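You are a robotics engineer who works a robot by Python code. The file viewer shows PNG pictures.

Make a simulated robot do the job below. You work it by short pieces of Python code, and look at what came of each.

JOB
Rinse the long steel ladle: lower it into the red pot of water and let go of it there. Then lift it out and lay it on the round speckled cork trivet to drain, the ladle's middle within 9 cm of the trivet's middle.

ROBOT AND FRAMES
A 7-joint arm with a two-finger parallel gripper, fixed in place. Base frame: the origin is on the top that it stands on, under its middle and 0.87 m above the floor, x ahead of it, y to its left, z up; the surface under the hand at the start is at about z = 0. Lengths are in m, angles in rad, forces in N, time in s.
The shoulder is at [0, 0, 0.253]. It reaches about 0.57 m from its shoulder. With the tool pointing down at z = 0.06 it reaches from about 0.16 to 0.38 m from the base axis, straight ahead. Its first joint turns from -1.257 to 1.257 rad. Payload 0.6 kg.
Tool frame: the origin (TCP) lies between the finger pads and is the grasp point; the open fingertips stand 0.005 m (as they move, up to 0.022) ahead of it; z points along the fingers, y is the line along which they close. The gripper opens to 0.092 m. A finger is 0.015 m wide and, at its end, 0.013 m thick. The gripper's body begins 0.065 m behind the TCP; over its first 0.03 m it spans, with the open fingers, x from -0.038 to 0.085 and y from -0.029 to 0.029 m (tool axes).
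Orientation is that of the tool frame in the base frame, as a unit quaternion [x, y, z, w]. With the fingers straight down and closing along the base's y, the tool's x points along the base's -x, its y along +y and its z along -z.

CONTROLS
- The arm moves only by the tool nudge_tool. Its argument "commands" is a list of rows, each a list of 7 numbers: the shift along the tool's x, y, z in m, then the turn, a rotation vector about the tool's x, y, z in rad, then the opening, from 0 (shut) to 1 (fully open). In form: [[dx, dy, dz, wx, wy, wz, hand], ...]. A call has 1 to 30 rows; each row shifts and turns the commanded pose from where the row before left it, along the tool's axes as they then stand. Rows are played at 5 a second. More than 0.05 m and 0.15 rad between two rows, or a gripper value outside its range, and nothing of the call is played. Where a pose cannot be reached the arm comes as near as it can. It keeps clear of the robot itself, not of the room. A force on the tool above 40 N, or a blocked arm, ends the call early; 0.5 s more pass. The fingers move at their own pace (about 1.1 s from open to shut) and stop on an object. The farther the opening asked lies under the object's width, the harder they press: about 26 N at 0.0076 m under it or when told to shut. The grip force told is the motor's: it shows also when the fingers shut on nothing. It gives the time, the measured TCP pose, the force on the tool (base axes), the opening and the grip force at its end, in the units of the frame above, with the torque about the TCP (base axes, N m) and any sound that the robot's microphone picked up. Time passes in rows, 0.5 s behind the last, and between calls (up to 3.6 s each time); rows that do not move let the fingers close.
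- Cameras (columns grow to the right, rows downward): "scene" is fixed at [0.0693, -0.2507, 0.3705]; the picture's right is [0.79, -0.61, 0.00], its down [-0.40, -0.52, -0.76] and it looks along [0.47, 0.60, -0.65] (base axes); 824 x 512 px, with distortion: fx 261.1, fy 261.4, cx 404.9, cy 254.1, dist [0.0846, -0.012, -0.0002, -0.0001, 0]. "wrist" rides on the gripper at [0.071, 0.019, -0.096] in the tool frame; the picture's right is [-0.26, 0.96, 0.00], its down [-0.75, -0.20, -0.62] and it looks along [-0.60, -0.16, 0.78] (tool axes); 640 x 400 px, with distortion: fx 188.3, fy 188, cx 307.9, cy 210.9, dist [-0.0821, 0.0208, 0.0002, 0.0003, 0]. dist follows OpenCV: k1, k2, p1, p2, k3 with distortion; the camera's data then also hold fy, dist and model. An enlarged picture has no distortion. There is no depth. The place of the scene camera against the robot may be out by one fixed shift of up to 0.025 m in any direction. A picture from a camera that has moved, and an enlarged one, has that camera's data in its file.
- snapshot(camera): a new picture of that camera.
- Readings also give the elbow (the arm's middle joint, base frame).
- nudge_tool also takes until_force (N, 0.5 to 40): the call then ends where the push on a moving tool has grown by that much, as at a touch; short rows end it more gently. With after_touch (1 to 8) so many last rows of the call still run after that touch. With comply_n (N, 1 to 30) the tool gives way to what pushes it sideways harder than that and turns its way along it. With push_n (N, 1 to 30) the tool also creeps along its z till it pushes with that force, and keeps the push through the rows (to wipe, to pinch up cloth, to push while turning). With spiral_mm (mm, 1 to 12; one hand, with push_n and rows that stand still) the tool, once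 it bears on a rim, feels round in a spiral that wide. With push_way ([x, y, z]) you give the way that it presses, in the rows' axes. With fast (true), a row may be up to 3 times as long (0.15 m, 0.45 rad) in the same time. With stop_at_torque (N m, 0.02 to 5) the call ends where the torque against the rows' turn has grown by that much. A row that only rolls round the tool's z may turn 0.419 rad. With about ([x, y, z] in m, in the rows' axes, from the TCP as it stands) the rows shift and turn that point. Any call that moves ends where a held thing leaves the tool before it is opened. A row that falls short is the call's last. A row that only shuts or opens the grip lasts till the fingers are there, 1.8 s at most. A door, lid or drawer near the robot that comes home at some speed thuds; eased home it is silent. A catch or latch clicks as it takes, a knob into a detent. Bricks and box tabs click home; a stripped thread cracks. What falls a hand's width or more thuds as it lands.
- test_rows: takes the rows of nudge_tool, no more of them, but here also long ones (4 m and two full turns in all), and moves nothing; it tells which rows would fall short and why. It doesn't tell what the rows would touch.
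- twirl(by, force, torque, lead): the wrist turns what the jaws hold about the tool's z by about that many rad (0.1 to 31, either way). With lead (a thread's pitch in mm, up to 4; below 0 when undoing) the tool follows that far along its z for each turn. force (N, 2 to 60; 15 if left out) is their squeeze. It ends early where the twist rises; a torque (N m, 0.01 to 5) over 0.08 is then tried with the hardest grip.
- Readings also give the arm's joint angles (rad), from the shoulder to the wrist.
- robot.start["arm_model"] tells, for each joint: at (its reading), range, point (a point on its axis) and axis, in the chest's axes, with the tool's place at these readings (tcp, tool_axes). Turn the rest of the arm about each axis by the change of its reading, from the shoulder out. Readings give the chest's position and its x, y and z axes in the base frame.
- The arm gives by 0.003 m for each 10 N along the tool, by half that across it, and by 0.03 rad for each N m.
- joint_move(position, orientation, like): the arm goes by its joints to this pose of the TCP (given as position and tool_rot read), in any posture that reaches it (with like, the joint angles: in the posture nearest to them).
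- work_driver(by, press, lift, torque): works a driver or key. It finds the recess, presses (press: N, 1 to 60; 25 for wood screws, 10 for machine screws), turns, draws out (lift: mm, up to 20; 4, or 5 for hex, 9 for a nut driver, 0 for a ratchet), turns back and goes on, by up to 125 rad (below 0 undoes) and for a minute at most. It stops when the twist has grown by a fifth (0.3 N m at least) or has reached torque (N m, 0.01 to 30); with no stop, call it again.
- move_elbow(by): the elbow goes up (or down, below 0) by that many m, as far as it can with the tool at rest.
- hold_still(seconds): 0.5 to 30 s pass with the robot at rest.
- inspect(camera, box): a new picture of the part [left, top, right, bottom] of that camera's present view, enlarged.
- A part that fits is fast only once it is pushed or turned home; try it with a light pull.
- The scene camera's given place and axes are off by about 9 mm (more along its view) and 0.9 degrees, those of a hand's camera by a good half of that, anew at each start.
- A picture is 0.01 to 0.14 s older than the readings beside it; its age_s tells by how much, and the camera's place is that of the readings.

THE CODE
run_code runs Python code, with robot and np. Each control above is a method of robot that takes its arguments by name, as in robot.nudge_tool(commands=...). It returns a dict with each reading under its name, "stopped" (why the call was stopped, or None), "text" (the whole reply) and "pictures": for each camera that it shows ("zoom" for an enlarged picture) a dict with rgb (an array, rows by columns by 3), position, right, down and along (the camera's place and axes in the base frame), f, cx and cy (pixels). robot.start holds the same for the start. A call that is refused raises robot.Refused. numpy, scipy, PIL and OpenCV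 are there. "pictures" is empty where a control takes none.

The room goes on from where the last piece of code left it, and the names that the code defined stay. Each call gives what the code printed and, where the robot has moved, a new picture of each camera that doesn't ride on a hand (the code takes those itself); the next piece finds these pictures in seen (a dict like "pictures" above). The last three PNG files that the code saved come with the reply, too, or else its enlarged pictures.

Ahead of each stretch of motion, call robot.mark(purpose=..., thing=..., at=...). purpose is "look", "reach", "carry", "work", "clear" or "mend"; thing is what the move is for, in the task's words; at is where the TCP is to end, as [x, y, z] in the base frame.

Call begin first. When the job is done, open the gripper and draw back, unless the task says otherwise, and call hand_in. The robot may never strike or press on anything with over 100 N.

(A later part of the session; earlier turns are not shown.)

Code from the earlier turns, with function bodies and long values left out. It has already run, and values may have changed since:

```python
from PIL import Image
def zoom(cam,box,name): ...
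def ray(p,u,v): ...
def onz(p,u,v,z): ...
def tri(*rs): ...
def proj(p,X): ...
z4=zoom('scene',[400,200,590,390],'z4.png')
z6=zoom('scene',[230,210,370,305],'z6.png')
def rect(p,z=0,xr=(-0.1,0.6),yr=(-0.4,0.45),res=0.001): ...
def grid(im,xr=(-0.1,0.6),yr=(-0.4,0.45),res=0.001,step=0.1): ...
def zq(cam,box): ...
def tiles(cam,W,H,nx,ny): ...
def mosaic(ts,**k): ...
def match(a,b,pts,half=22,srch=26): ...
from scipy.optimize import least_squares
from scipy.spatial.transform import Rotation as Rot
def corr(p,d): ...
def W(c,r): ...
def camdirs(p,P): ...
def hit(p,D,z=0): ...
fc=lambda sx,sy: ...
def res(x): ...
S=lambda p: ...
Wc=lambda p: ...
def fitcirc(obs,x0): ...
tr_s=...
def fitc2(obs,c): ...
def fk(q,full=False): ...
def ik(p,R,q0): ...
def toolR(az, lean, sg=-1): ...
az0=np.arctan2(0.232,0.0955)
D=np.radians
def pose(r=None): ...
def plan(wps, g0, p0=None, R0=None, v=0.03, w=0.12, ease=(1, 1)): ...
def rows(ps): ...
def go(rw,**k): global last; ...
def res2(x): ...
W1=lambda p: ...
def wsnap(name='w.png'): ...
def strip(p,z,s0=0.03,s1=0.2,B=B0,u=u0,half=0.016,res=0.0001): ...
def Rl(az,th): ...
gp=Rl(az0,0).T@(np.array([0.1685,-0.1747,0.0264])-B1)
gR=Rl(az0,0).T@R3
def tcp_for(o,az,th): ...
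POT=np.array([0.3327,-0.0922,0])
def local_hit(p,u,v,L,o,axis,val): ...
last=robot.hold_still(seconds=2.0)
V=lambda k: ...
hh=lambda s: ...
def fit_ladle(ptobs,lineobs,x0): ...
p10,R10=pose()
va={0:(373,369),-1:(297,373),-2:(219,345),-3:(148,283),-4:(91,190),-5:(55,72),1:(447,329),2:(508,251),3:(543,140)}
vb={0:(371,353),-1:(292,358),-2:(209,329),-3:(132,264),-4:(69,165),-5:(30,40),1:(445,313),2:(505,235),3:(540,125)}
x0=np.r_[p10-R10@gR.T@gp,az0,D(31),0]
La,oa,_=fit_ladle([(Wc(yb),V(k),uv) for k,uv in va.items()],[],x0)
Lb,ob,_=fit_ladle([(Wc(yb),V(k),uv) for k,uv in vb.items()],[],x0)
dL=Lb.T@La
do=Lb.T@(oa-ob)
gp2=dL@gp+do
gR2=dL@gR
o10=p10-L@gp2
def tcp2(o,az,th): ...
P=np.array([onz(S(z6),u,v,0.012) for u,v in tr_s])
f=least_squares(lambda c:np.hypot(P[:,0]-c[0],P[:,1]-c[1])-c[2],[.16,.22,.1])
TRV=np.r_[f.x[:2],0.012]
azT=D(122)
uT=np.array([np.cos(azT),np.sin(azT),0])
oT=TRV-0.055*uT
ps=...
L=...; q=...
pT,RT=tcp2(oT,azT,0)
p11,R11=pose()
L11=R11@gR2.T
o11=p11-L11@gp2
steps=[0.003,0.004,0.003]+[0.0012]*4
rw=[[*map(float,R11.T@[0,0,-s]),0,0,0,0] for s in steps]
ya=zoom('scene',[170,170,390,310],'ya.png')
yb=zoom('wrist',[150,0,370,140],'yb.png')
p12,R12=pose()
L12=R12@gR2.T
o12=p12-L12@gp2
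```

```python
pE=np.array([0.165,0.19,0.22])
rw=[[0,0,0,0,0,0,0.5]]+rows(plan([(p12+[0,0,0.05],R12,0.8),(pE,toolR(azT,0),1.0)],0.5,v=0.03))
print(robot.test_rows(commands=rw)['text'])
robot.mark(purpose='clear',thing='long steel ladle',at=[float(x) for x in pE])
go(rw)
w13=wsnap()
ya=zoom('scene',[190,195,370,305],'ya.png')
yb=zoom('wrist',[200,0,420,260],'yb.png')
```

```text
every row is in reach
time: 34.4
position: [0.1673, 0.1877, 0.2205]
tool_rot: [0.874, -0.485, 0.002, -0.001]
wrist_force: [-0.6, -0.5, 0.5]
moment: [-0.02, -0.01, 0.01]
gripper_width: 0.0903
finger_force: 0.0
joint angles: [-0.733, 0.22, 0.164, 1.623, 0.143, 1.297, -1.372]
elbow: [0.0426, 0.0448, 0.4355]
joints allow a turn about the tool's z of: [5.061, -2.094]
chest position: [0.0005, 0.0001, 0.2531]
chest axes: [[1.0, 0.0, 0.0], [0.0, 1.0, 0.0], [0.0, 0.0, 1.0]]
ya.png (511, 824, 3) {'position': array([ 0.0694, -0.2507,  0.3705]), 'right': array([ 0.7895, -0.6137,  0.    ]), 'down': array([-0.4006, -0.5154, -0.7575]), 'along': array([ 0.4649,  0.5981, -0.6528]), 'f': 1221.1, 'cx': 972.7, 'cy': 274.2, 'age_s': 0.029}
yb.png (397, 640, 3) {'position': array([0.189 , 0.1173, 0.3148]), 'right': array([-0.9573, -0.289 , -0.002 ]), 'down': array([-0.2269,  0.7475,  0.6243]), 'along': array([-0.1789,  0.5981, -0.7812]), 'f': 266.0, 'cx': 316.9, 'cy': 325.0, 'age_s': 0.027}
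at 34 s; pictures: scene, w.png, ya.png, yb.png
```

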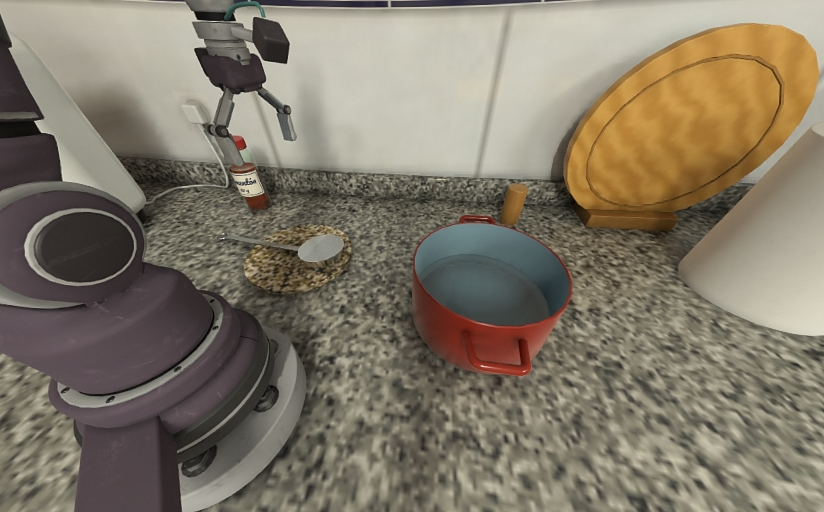

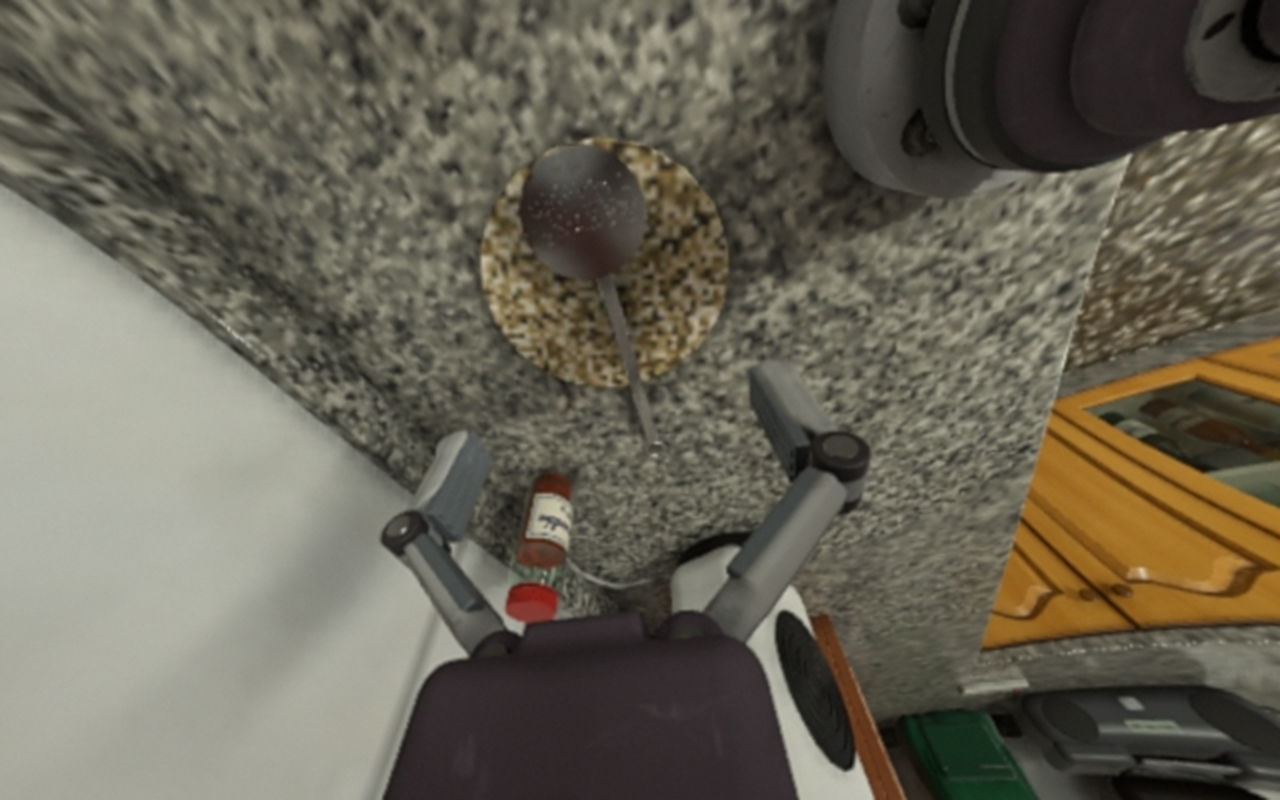

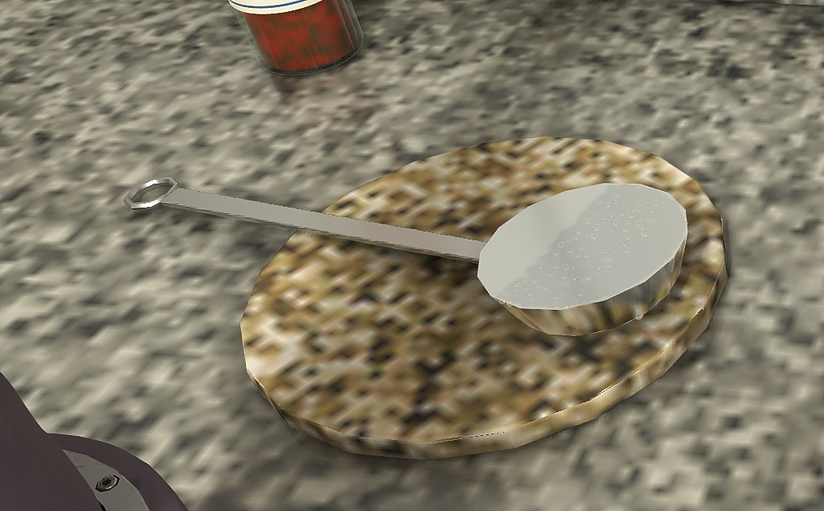

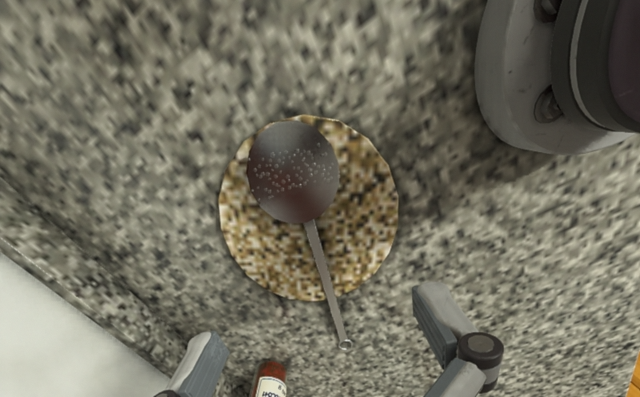

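```python
ring,e=tri(ray(S(ya),151,193),ray(Wc(yb),345.5,345));print('ring',ring,e)
bc,e=tri(ray(S(ya),583,246),ray(Wc(yb),293,173));print('bowl',bc,e)
u=(ring-bc)[:2];u/=np.linalg.norm(u);mid=((bc[:2]-0.042*u)+(ring[:2]+0.012*u))/2
print('middle to trivet',np.linalg.norm(mid-TRV[:2]),'bowl to trivet',np.linalg.norm(bc[:2]-TRV[:2]))
zp=zq('scene',[400,200,590,390]);zt=zq('scene',[230,210,370,305])
Image.fromarray(np.vstack([np.hstack([z4['rgb'],zp['rgb']]),np.hstack([z6['rgb'],zt['rgb']])])).save('cmp.png')
yr=zoom('wrist',[290,170,360,240],'yr.png')
ys=zoom('scene',[205,220,285,265],'ys.png')
```

```text
ring [0.0635 0.3717 0.0078] [0.0006909905013294202, 0.0006909905013294488]
bowl [0.1941 0.1609 0.0441] [0.00018962568302121488, 0.00018962568302129218]
middle to trivet 0.05196201660741658 bowl to trivet 0.05756197012099856
yr.png (397, 640, 3) {'position': array([0.189 , 0.1173, 0.3148]), 'right': array([-0.9573, -0.289 , -0.002 ]), 'down': array([-0.2269,  0.7475,  0.6243]), 'along': array([-0.1789,  0.5981, -0.7812]), 'f': 1057.0, 'cx': 222.5, 'cy': 232.1, 'age_s': 0.027}
ys.png (511, 824, 3) {'position': array([ 0.0694, -0.2507,  0.3705]), 'right': array([ 0.7895, -0.6137,  0.    ]), 'down': array([-0.4006, -0.5154, -0.7575]), 'along': array([ 0.4649,  0.5981, -0.6528]), 'f': 2906.1, 'cx': 2134.9, 'cy': 382.0, 'age_s': 0.029}
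at 34 s; pictures: cmp.png, yr.png, ys.png
```

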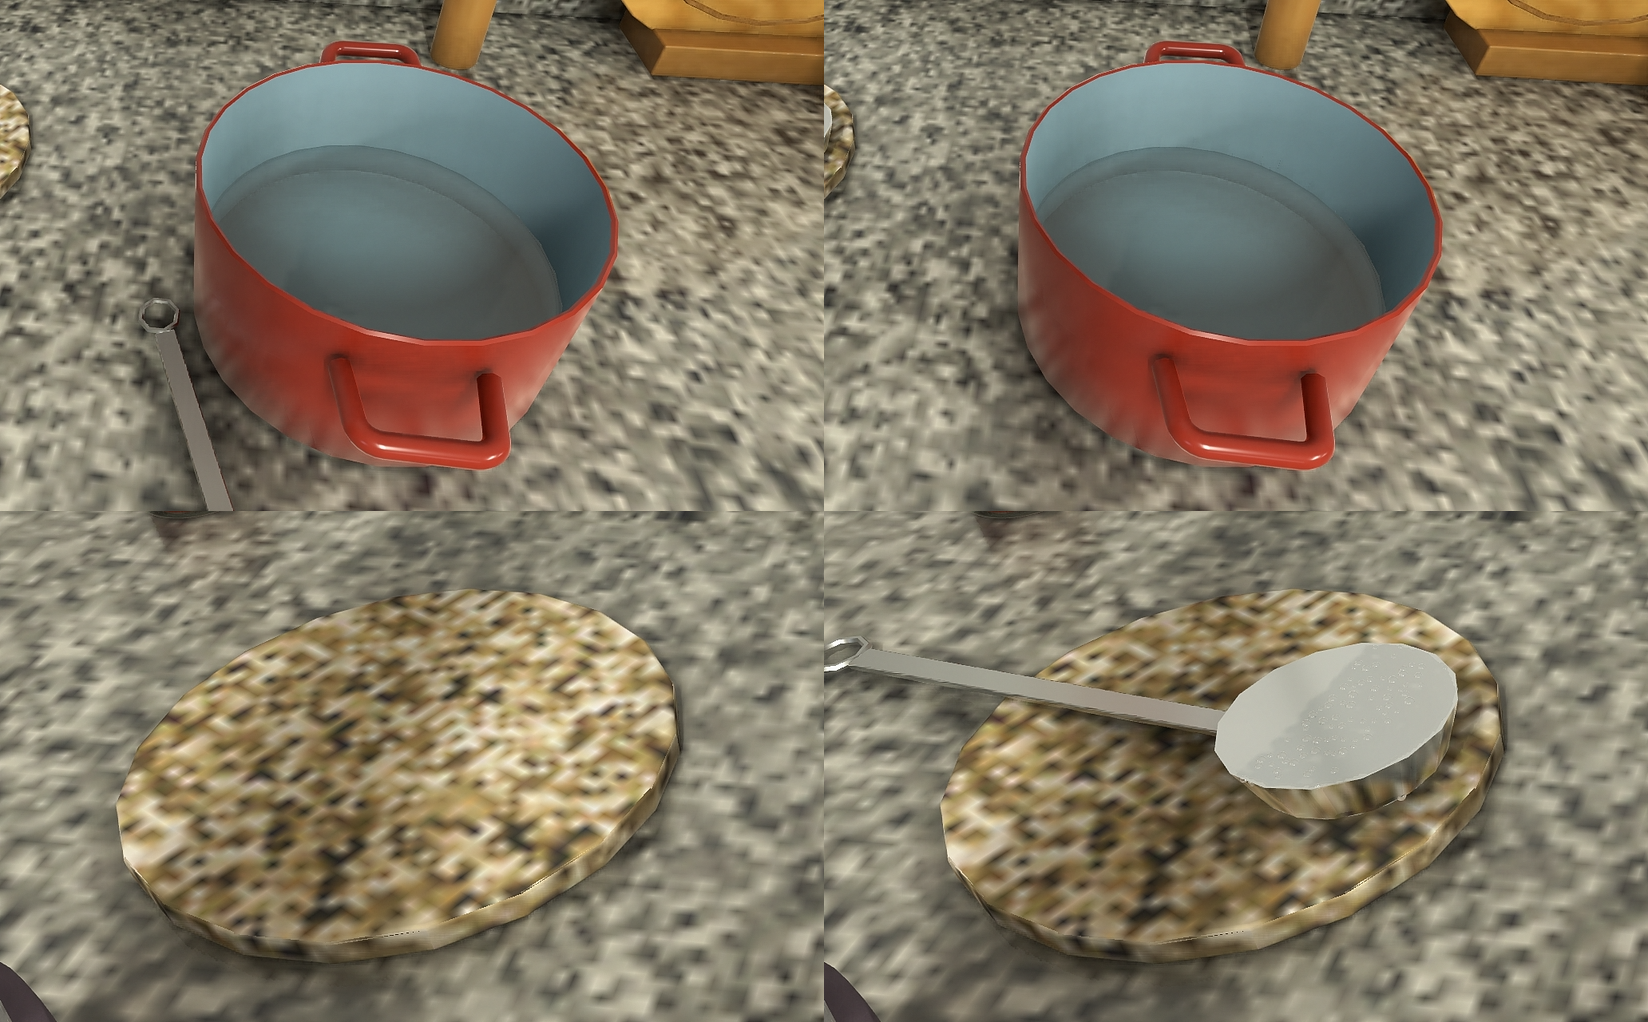

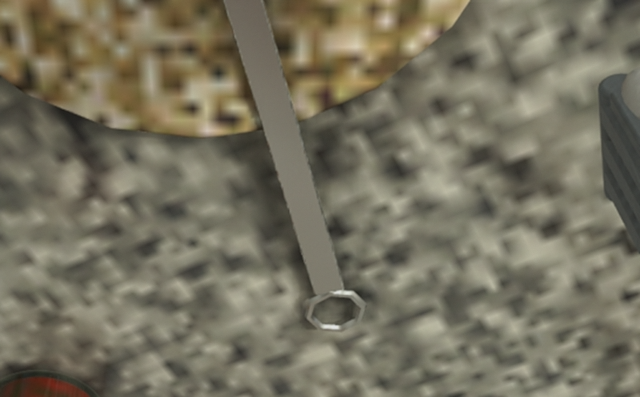

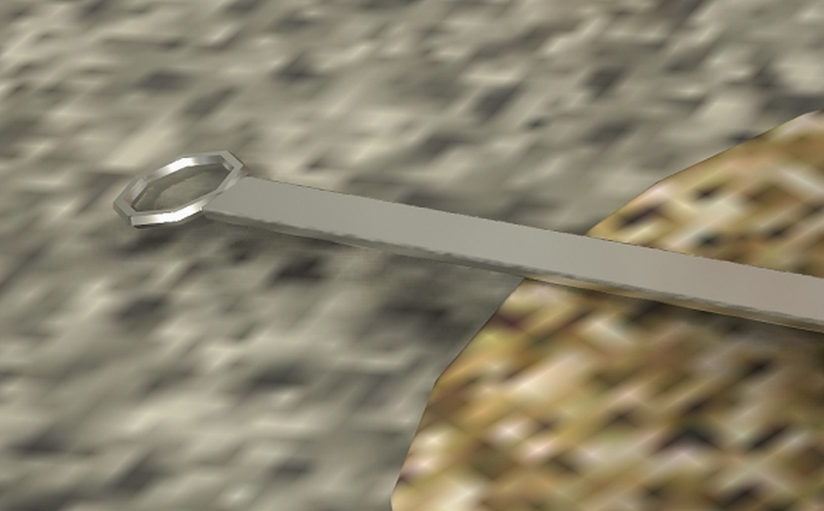

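```python
print('ring',tri(ray(S(ys),179,189),ray(Wc(yr),335.5,310.5)))
print('handle end',tri(ray(S(ys),246,176),ray(Wc(yr),314,295)),tri(ray(S(ys),205,209),ray(Wc(yr),343,289)))
k=dict(xr=(0.0,0.2),yr=(0.22,0.45),res=0.0005)
a=rect(Wc(yr),**k);b=rect(S(ys),**k)
Mm=match(a,b,[(c,r) for c in range(60,400,25) for r in range(60,340,25)],half=25,srch=30)
for c,r,c2,r2,mx in Mm:
    A=np.array([0.2-r*.0005,0.45-c*.0005,0]);Bq=np.array([0.2-r2*.0005,0.45-c2*.0005,0])
    x,e=tri(ray(Wc(yr),*proj(Wc(yr),A)[0]),ray(S(ys),*proj(S(ys),Bq)[0]))
    if mx>0.85: print(x,round(e[0],4),round(mx,2))
```

```text
ring (array([0.0636, 0.3716, 0.0076]), [0.000432551754520147, 0.0004325517545201948])
handle end (array([0.0751, 0.3649, 0.0094]), [0.0004526984029562955, 0.0004526984029562769]) (array([0.066 , 0.3583, 0.0096]), [0.0008537327690337777, 0.0008537327690337948])
[0.0965 0.4166 0.003 ] 0.0006 0.95
[0.084  0.4167 0.0029] 0.0006 0.95
[0.1089 0.4042 0.003 ] 0.0006 0.98
[0.0964 0.4042 0.003 ] 0.0006 1.0
[0.0841 0.4042 0.003 ] 0.0006 1.0
[0.0716 0.4043 0.003 ] 0.0005 0.99
[0.0591 0.4045 0.0028] 0.0005 0.99
[0.1213 0.3919 0.003 ] 0.0007 0.99
[0.1089 0.3919 0.0029] 0.0006 1.0
[0.0964 0.392  0.0028] 0.0006 1.0
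[0.146  0.3798 0.0026] 0.0007 0.92
[0.1337 0.3795 0.0029] 0.0007 1.0
[0.1213 0.3795 0.0029] 0.0007 1.0
[0.1089 0.3796 0.0029] 0.0007 1.0
[0.0964 0.3797 0.0027] 0.0006 0.99
[0.1584 0.3675 0.0025] 0.0008 0.95
[0.1461 0.3671 0.0029] 0.0008 0.99
[0.1337 0.3672 0.0028] 0.0008 0.99
[0.1213 0.3672 0.0028] 0.0007 0.99
[0.1089 0.3672 0.0028] 0.0007 0.99
[0.0963 0.3674 0.0026] 0.0006 0.86
[0.1585 0.3549 0.0027] 0.0008 0.99
[0.1461 0.3549 0.0027] 0.0008 0.99
[0.1337 0.355  0.0026] 0.0007 0.99
[0.1212 0.355  0.0026] 0.0007 0.99
[0.109  0.3547 0.003 ] 0.0007 0.91
[0.1585 0.3427 0.0025] 0.0008 0.99
[0.1461 0.3426 0.0026] 0.0008 0.99
[0.1336 0.3427 0.0025] 0.0007 0.99
[0.1213 0.3425 0.0027] 0.0007 0.93
[0.0591 0.3428 0.0025] 0.0006 0.95
[0.0466 0.343  0.0022] 0.0005 0.99
[0.0714 0.3306 0.0021] 0.0006 0.9
[0.059  0.3305 0.0023] 0.0006 0.99
[0.0466 0.3305 0.0023] 0.0005 1.0
[0.0714 0.3181 0.0022] 0.0006 0.99
[0.059  0.3182 0.0022] 0.0006 1.0
[0.0465 0.3182 0.0021] 0.0006 1.0
[0.1476 0.2985 0.0138] 0.0009 0.87
[0.0839 0.3058 0.0021] 0.0007 0.92
[0.0714 0.3058 0.0021] 0.0006 1.0
[0.0589 0.3059 0.0021] 0.0006 1.0
[0.0465 0.3058 0.0021] 0.0006 0.99
[0.1475 0.2866 0.0139] 0.0007 0.91
[0.0714 0.2935 0.002 ] 0.0006 0.99
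[0.0589 0.2935 0.002 ] 0.0006 0.99
[0.1118 0.2745 0.0141] 0.0008 0.88
[0.0997 0.2747 0.0138] 0.0007 0.9
[0.0712 0.2812 0.002 ] 0.0005 0.86
[0.1118 0.2626 0.014 ] 0.0008 0.94
[0.0998 0.2627 0.0139] 0.0008 0.98
[ 0.0246  0.2648 -0.0156] 0.0003 0.97
at 34 s; pictures: none, as the robot has not moved
```

```python
wt2=tiles('wrist',640,400,4,4);st2=[zq('scene',b) for b in ([180,190,300,260],[290,190,410,260],[180,250,300,320],[290,250,410,320])]
kw=dict(xr=(-0.1,0.8),yr=(-0.5,0.5))
ma=mosaic([Wc(t) for t in wt2],**kw);mb=mosaic([S(t) for t in st2],**kw)
M2=match(mb,ma,[(c,r) for c in range(40,560,15) for r in range(450,800,15)],half=14,srch=12)
A=W(M2[:,0],M2[:,1]);Bq=W(M2[:,2],M2[:,3])
uu=np.r_[u,0];nn=np.array([u[1],-u[0],0])
kk=(M2[:,4]>0.95)&(np.linalg.norm(A[:,:2]-TRV[:2]-[0,0.01],axis=1)>0.135)&(np.abs((A-bc)@nn)>0.035)
Eb=camdirs(Wc(w13),Bq[kk])
f=least_squares(lambda e:np.r_[((hit(corr(Wc(w13),e),Eb)-A[kk])[:,:2]/0.0005).ravel(),e/0.01],np.zeros(6),loss='soft_l1');print(kk.sum(),f.x,f.fun.std()*0.5)
W2=lambda p:corr(Wc(p),f.x)
print('ring',tri(ray(S(ys),179,189),ray(W2(yr),335.5,310.5)))
print('handle end',tri(ray(S(ys),246,176),ray(W2(yr),314,295)),tri(ray(S(ys),205,209),ray(W2(yr),343,289)))
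Bc=np.r_[bc[:2],0]
yh=zq('wrist',[280,135,340,200]);ysh=zq('scene',[240,230,305,260])
def line_z(ps,pa,pb,pw,wa,wb):
    o,d1=ray(pw,*wa);_,d2=ray(pw,*wb);n=np.cross(d1,d2)
    for uv in (pa,pb):
        a,d=ray(ps,*uv);x=a+d*((o-a)@n)/(d@n);print('s',round((x-Bc)@uu,4),'z',round(x[2],4),'r',round(np.linalg.norm((x-TRV)[:2]),4))
line_z(S(ys),(246,176),(587,235),W2(yr),(314,295),(225,3))
line_z(S(ys),(400,203),(820,276),W2(yr),(314,295),(225,3))
Image.fromarray(zq('scene',[238,232,268,252])['rgb']).save('e1.png');Image.fromarray(zq('scene',[212,228,242,248])['rgb']).save('e2.png')
```

```text
179 [-0.0016  0.0001 -0.0022 -0.0012 -0.0016 -0.0011] 0.10221072469757035
ring (array([0.0638, 0.3755, 0.0051]), [5.405800519074764e-05, 5.4058005190760924e-05])
handle end (array([0.0753, 0.3688, 0.0069]), [3.099011579211883e-05, 3.0990115792097434e-05]) (array([0.0662, 0.362 , 0.0072]), [0.00045475670138176, 0.00045475670138164537])
s 0.2392 z 0.0069 r 0.1819
s 0.15 z 0.0156 r 0.0927
s 0.1978 z 0.0108 r 0.1405
s 0.0942 z 0.0209 r 0.0369
at 34 s; pictures: e1.png, e2.png
```

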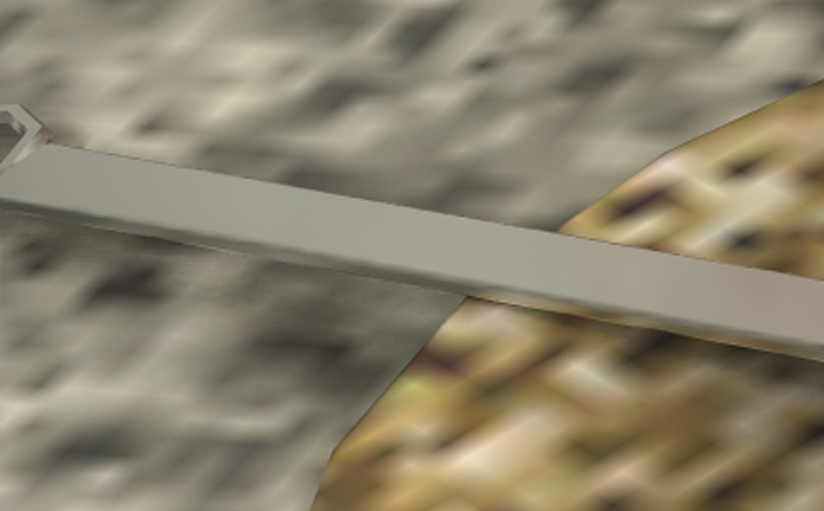

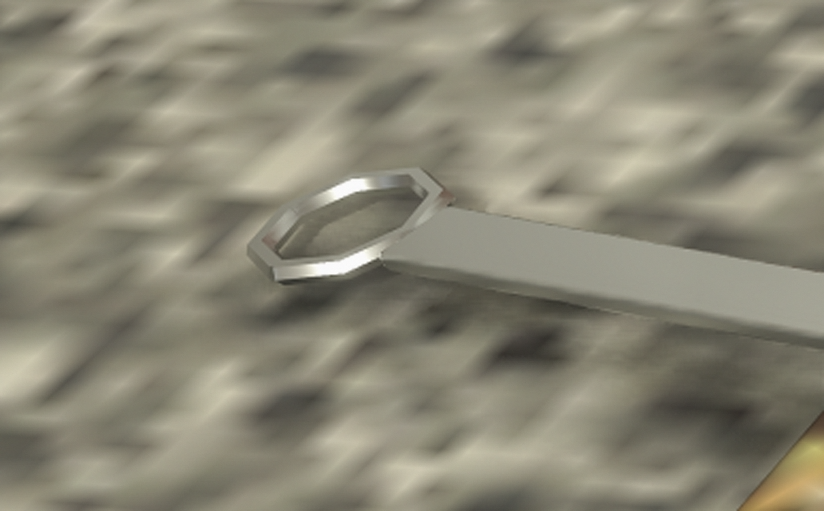

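Request:
hand_in()

```text
Handed in.
```

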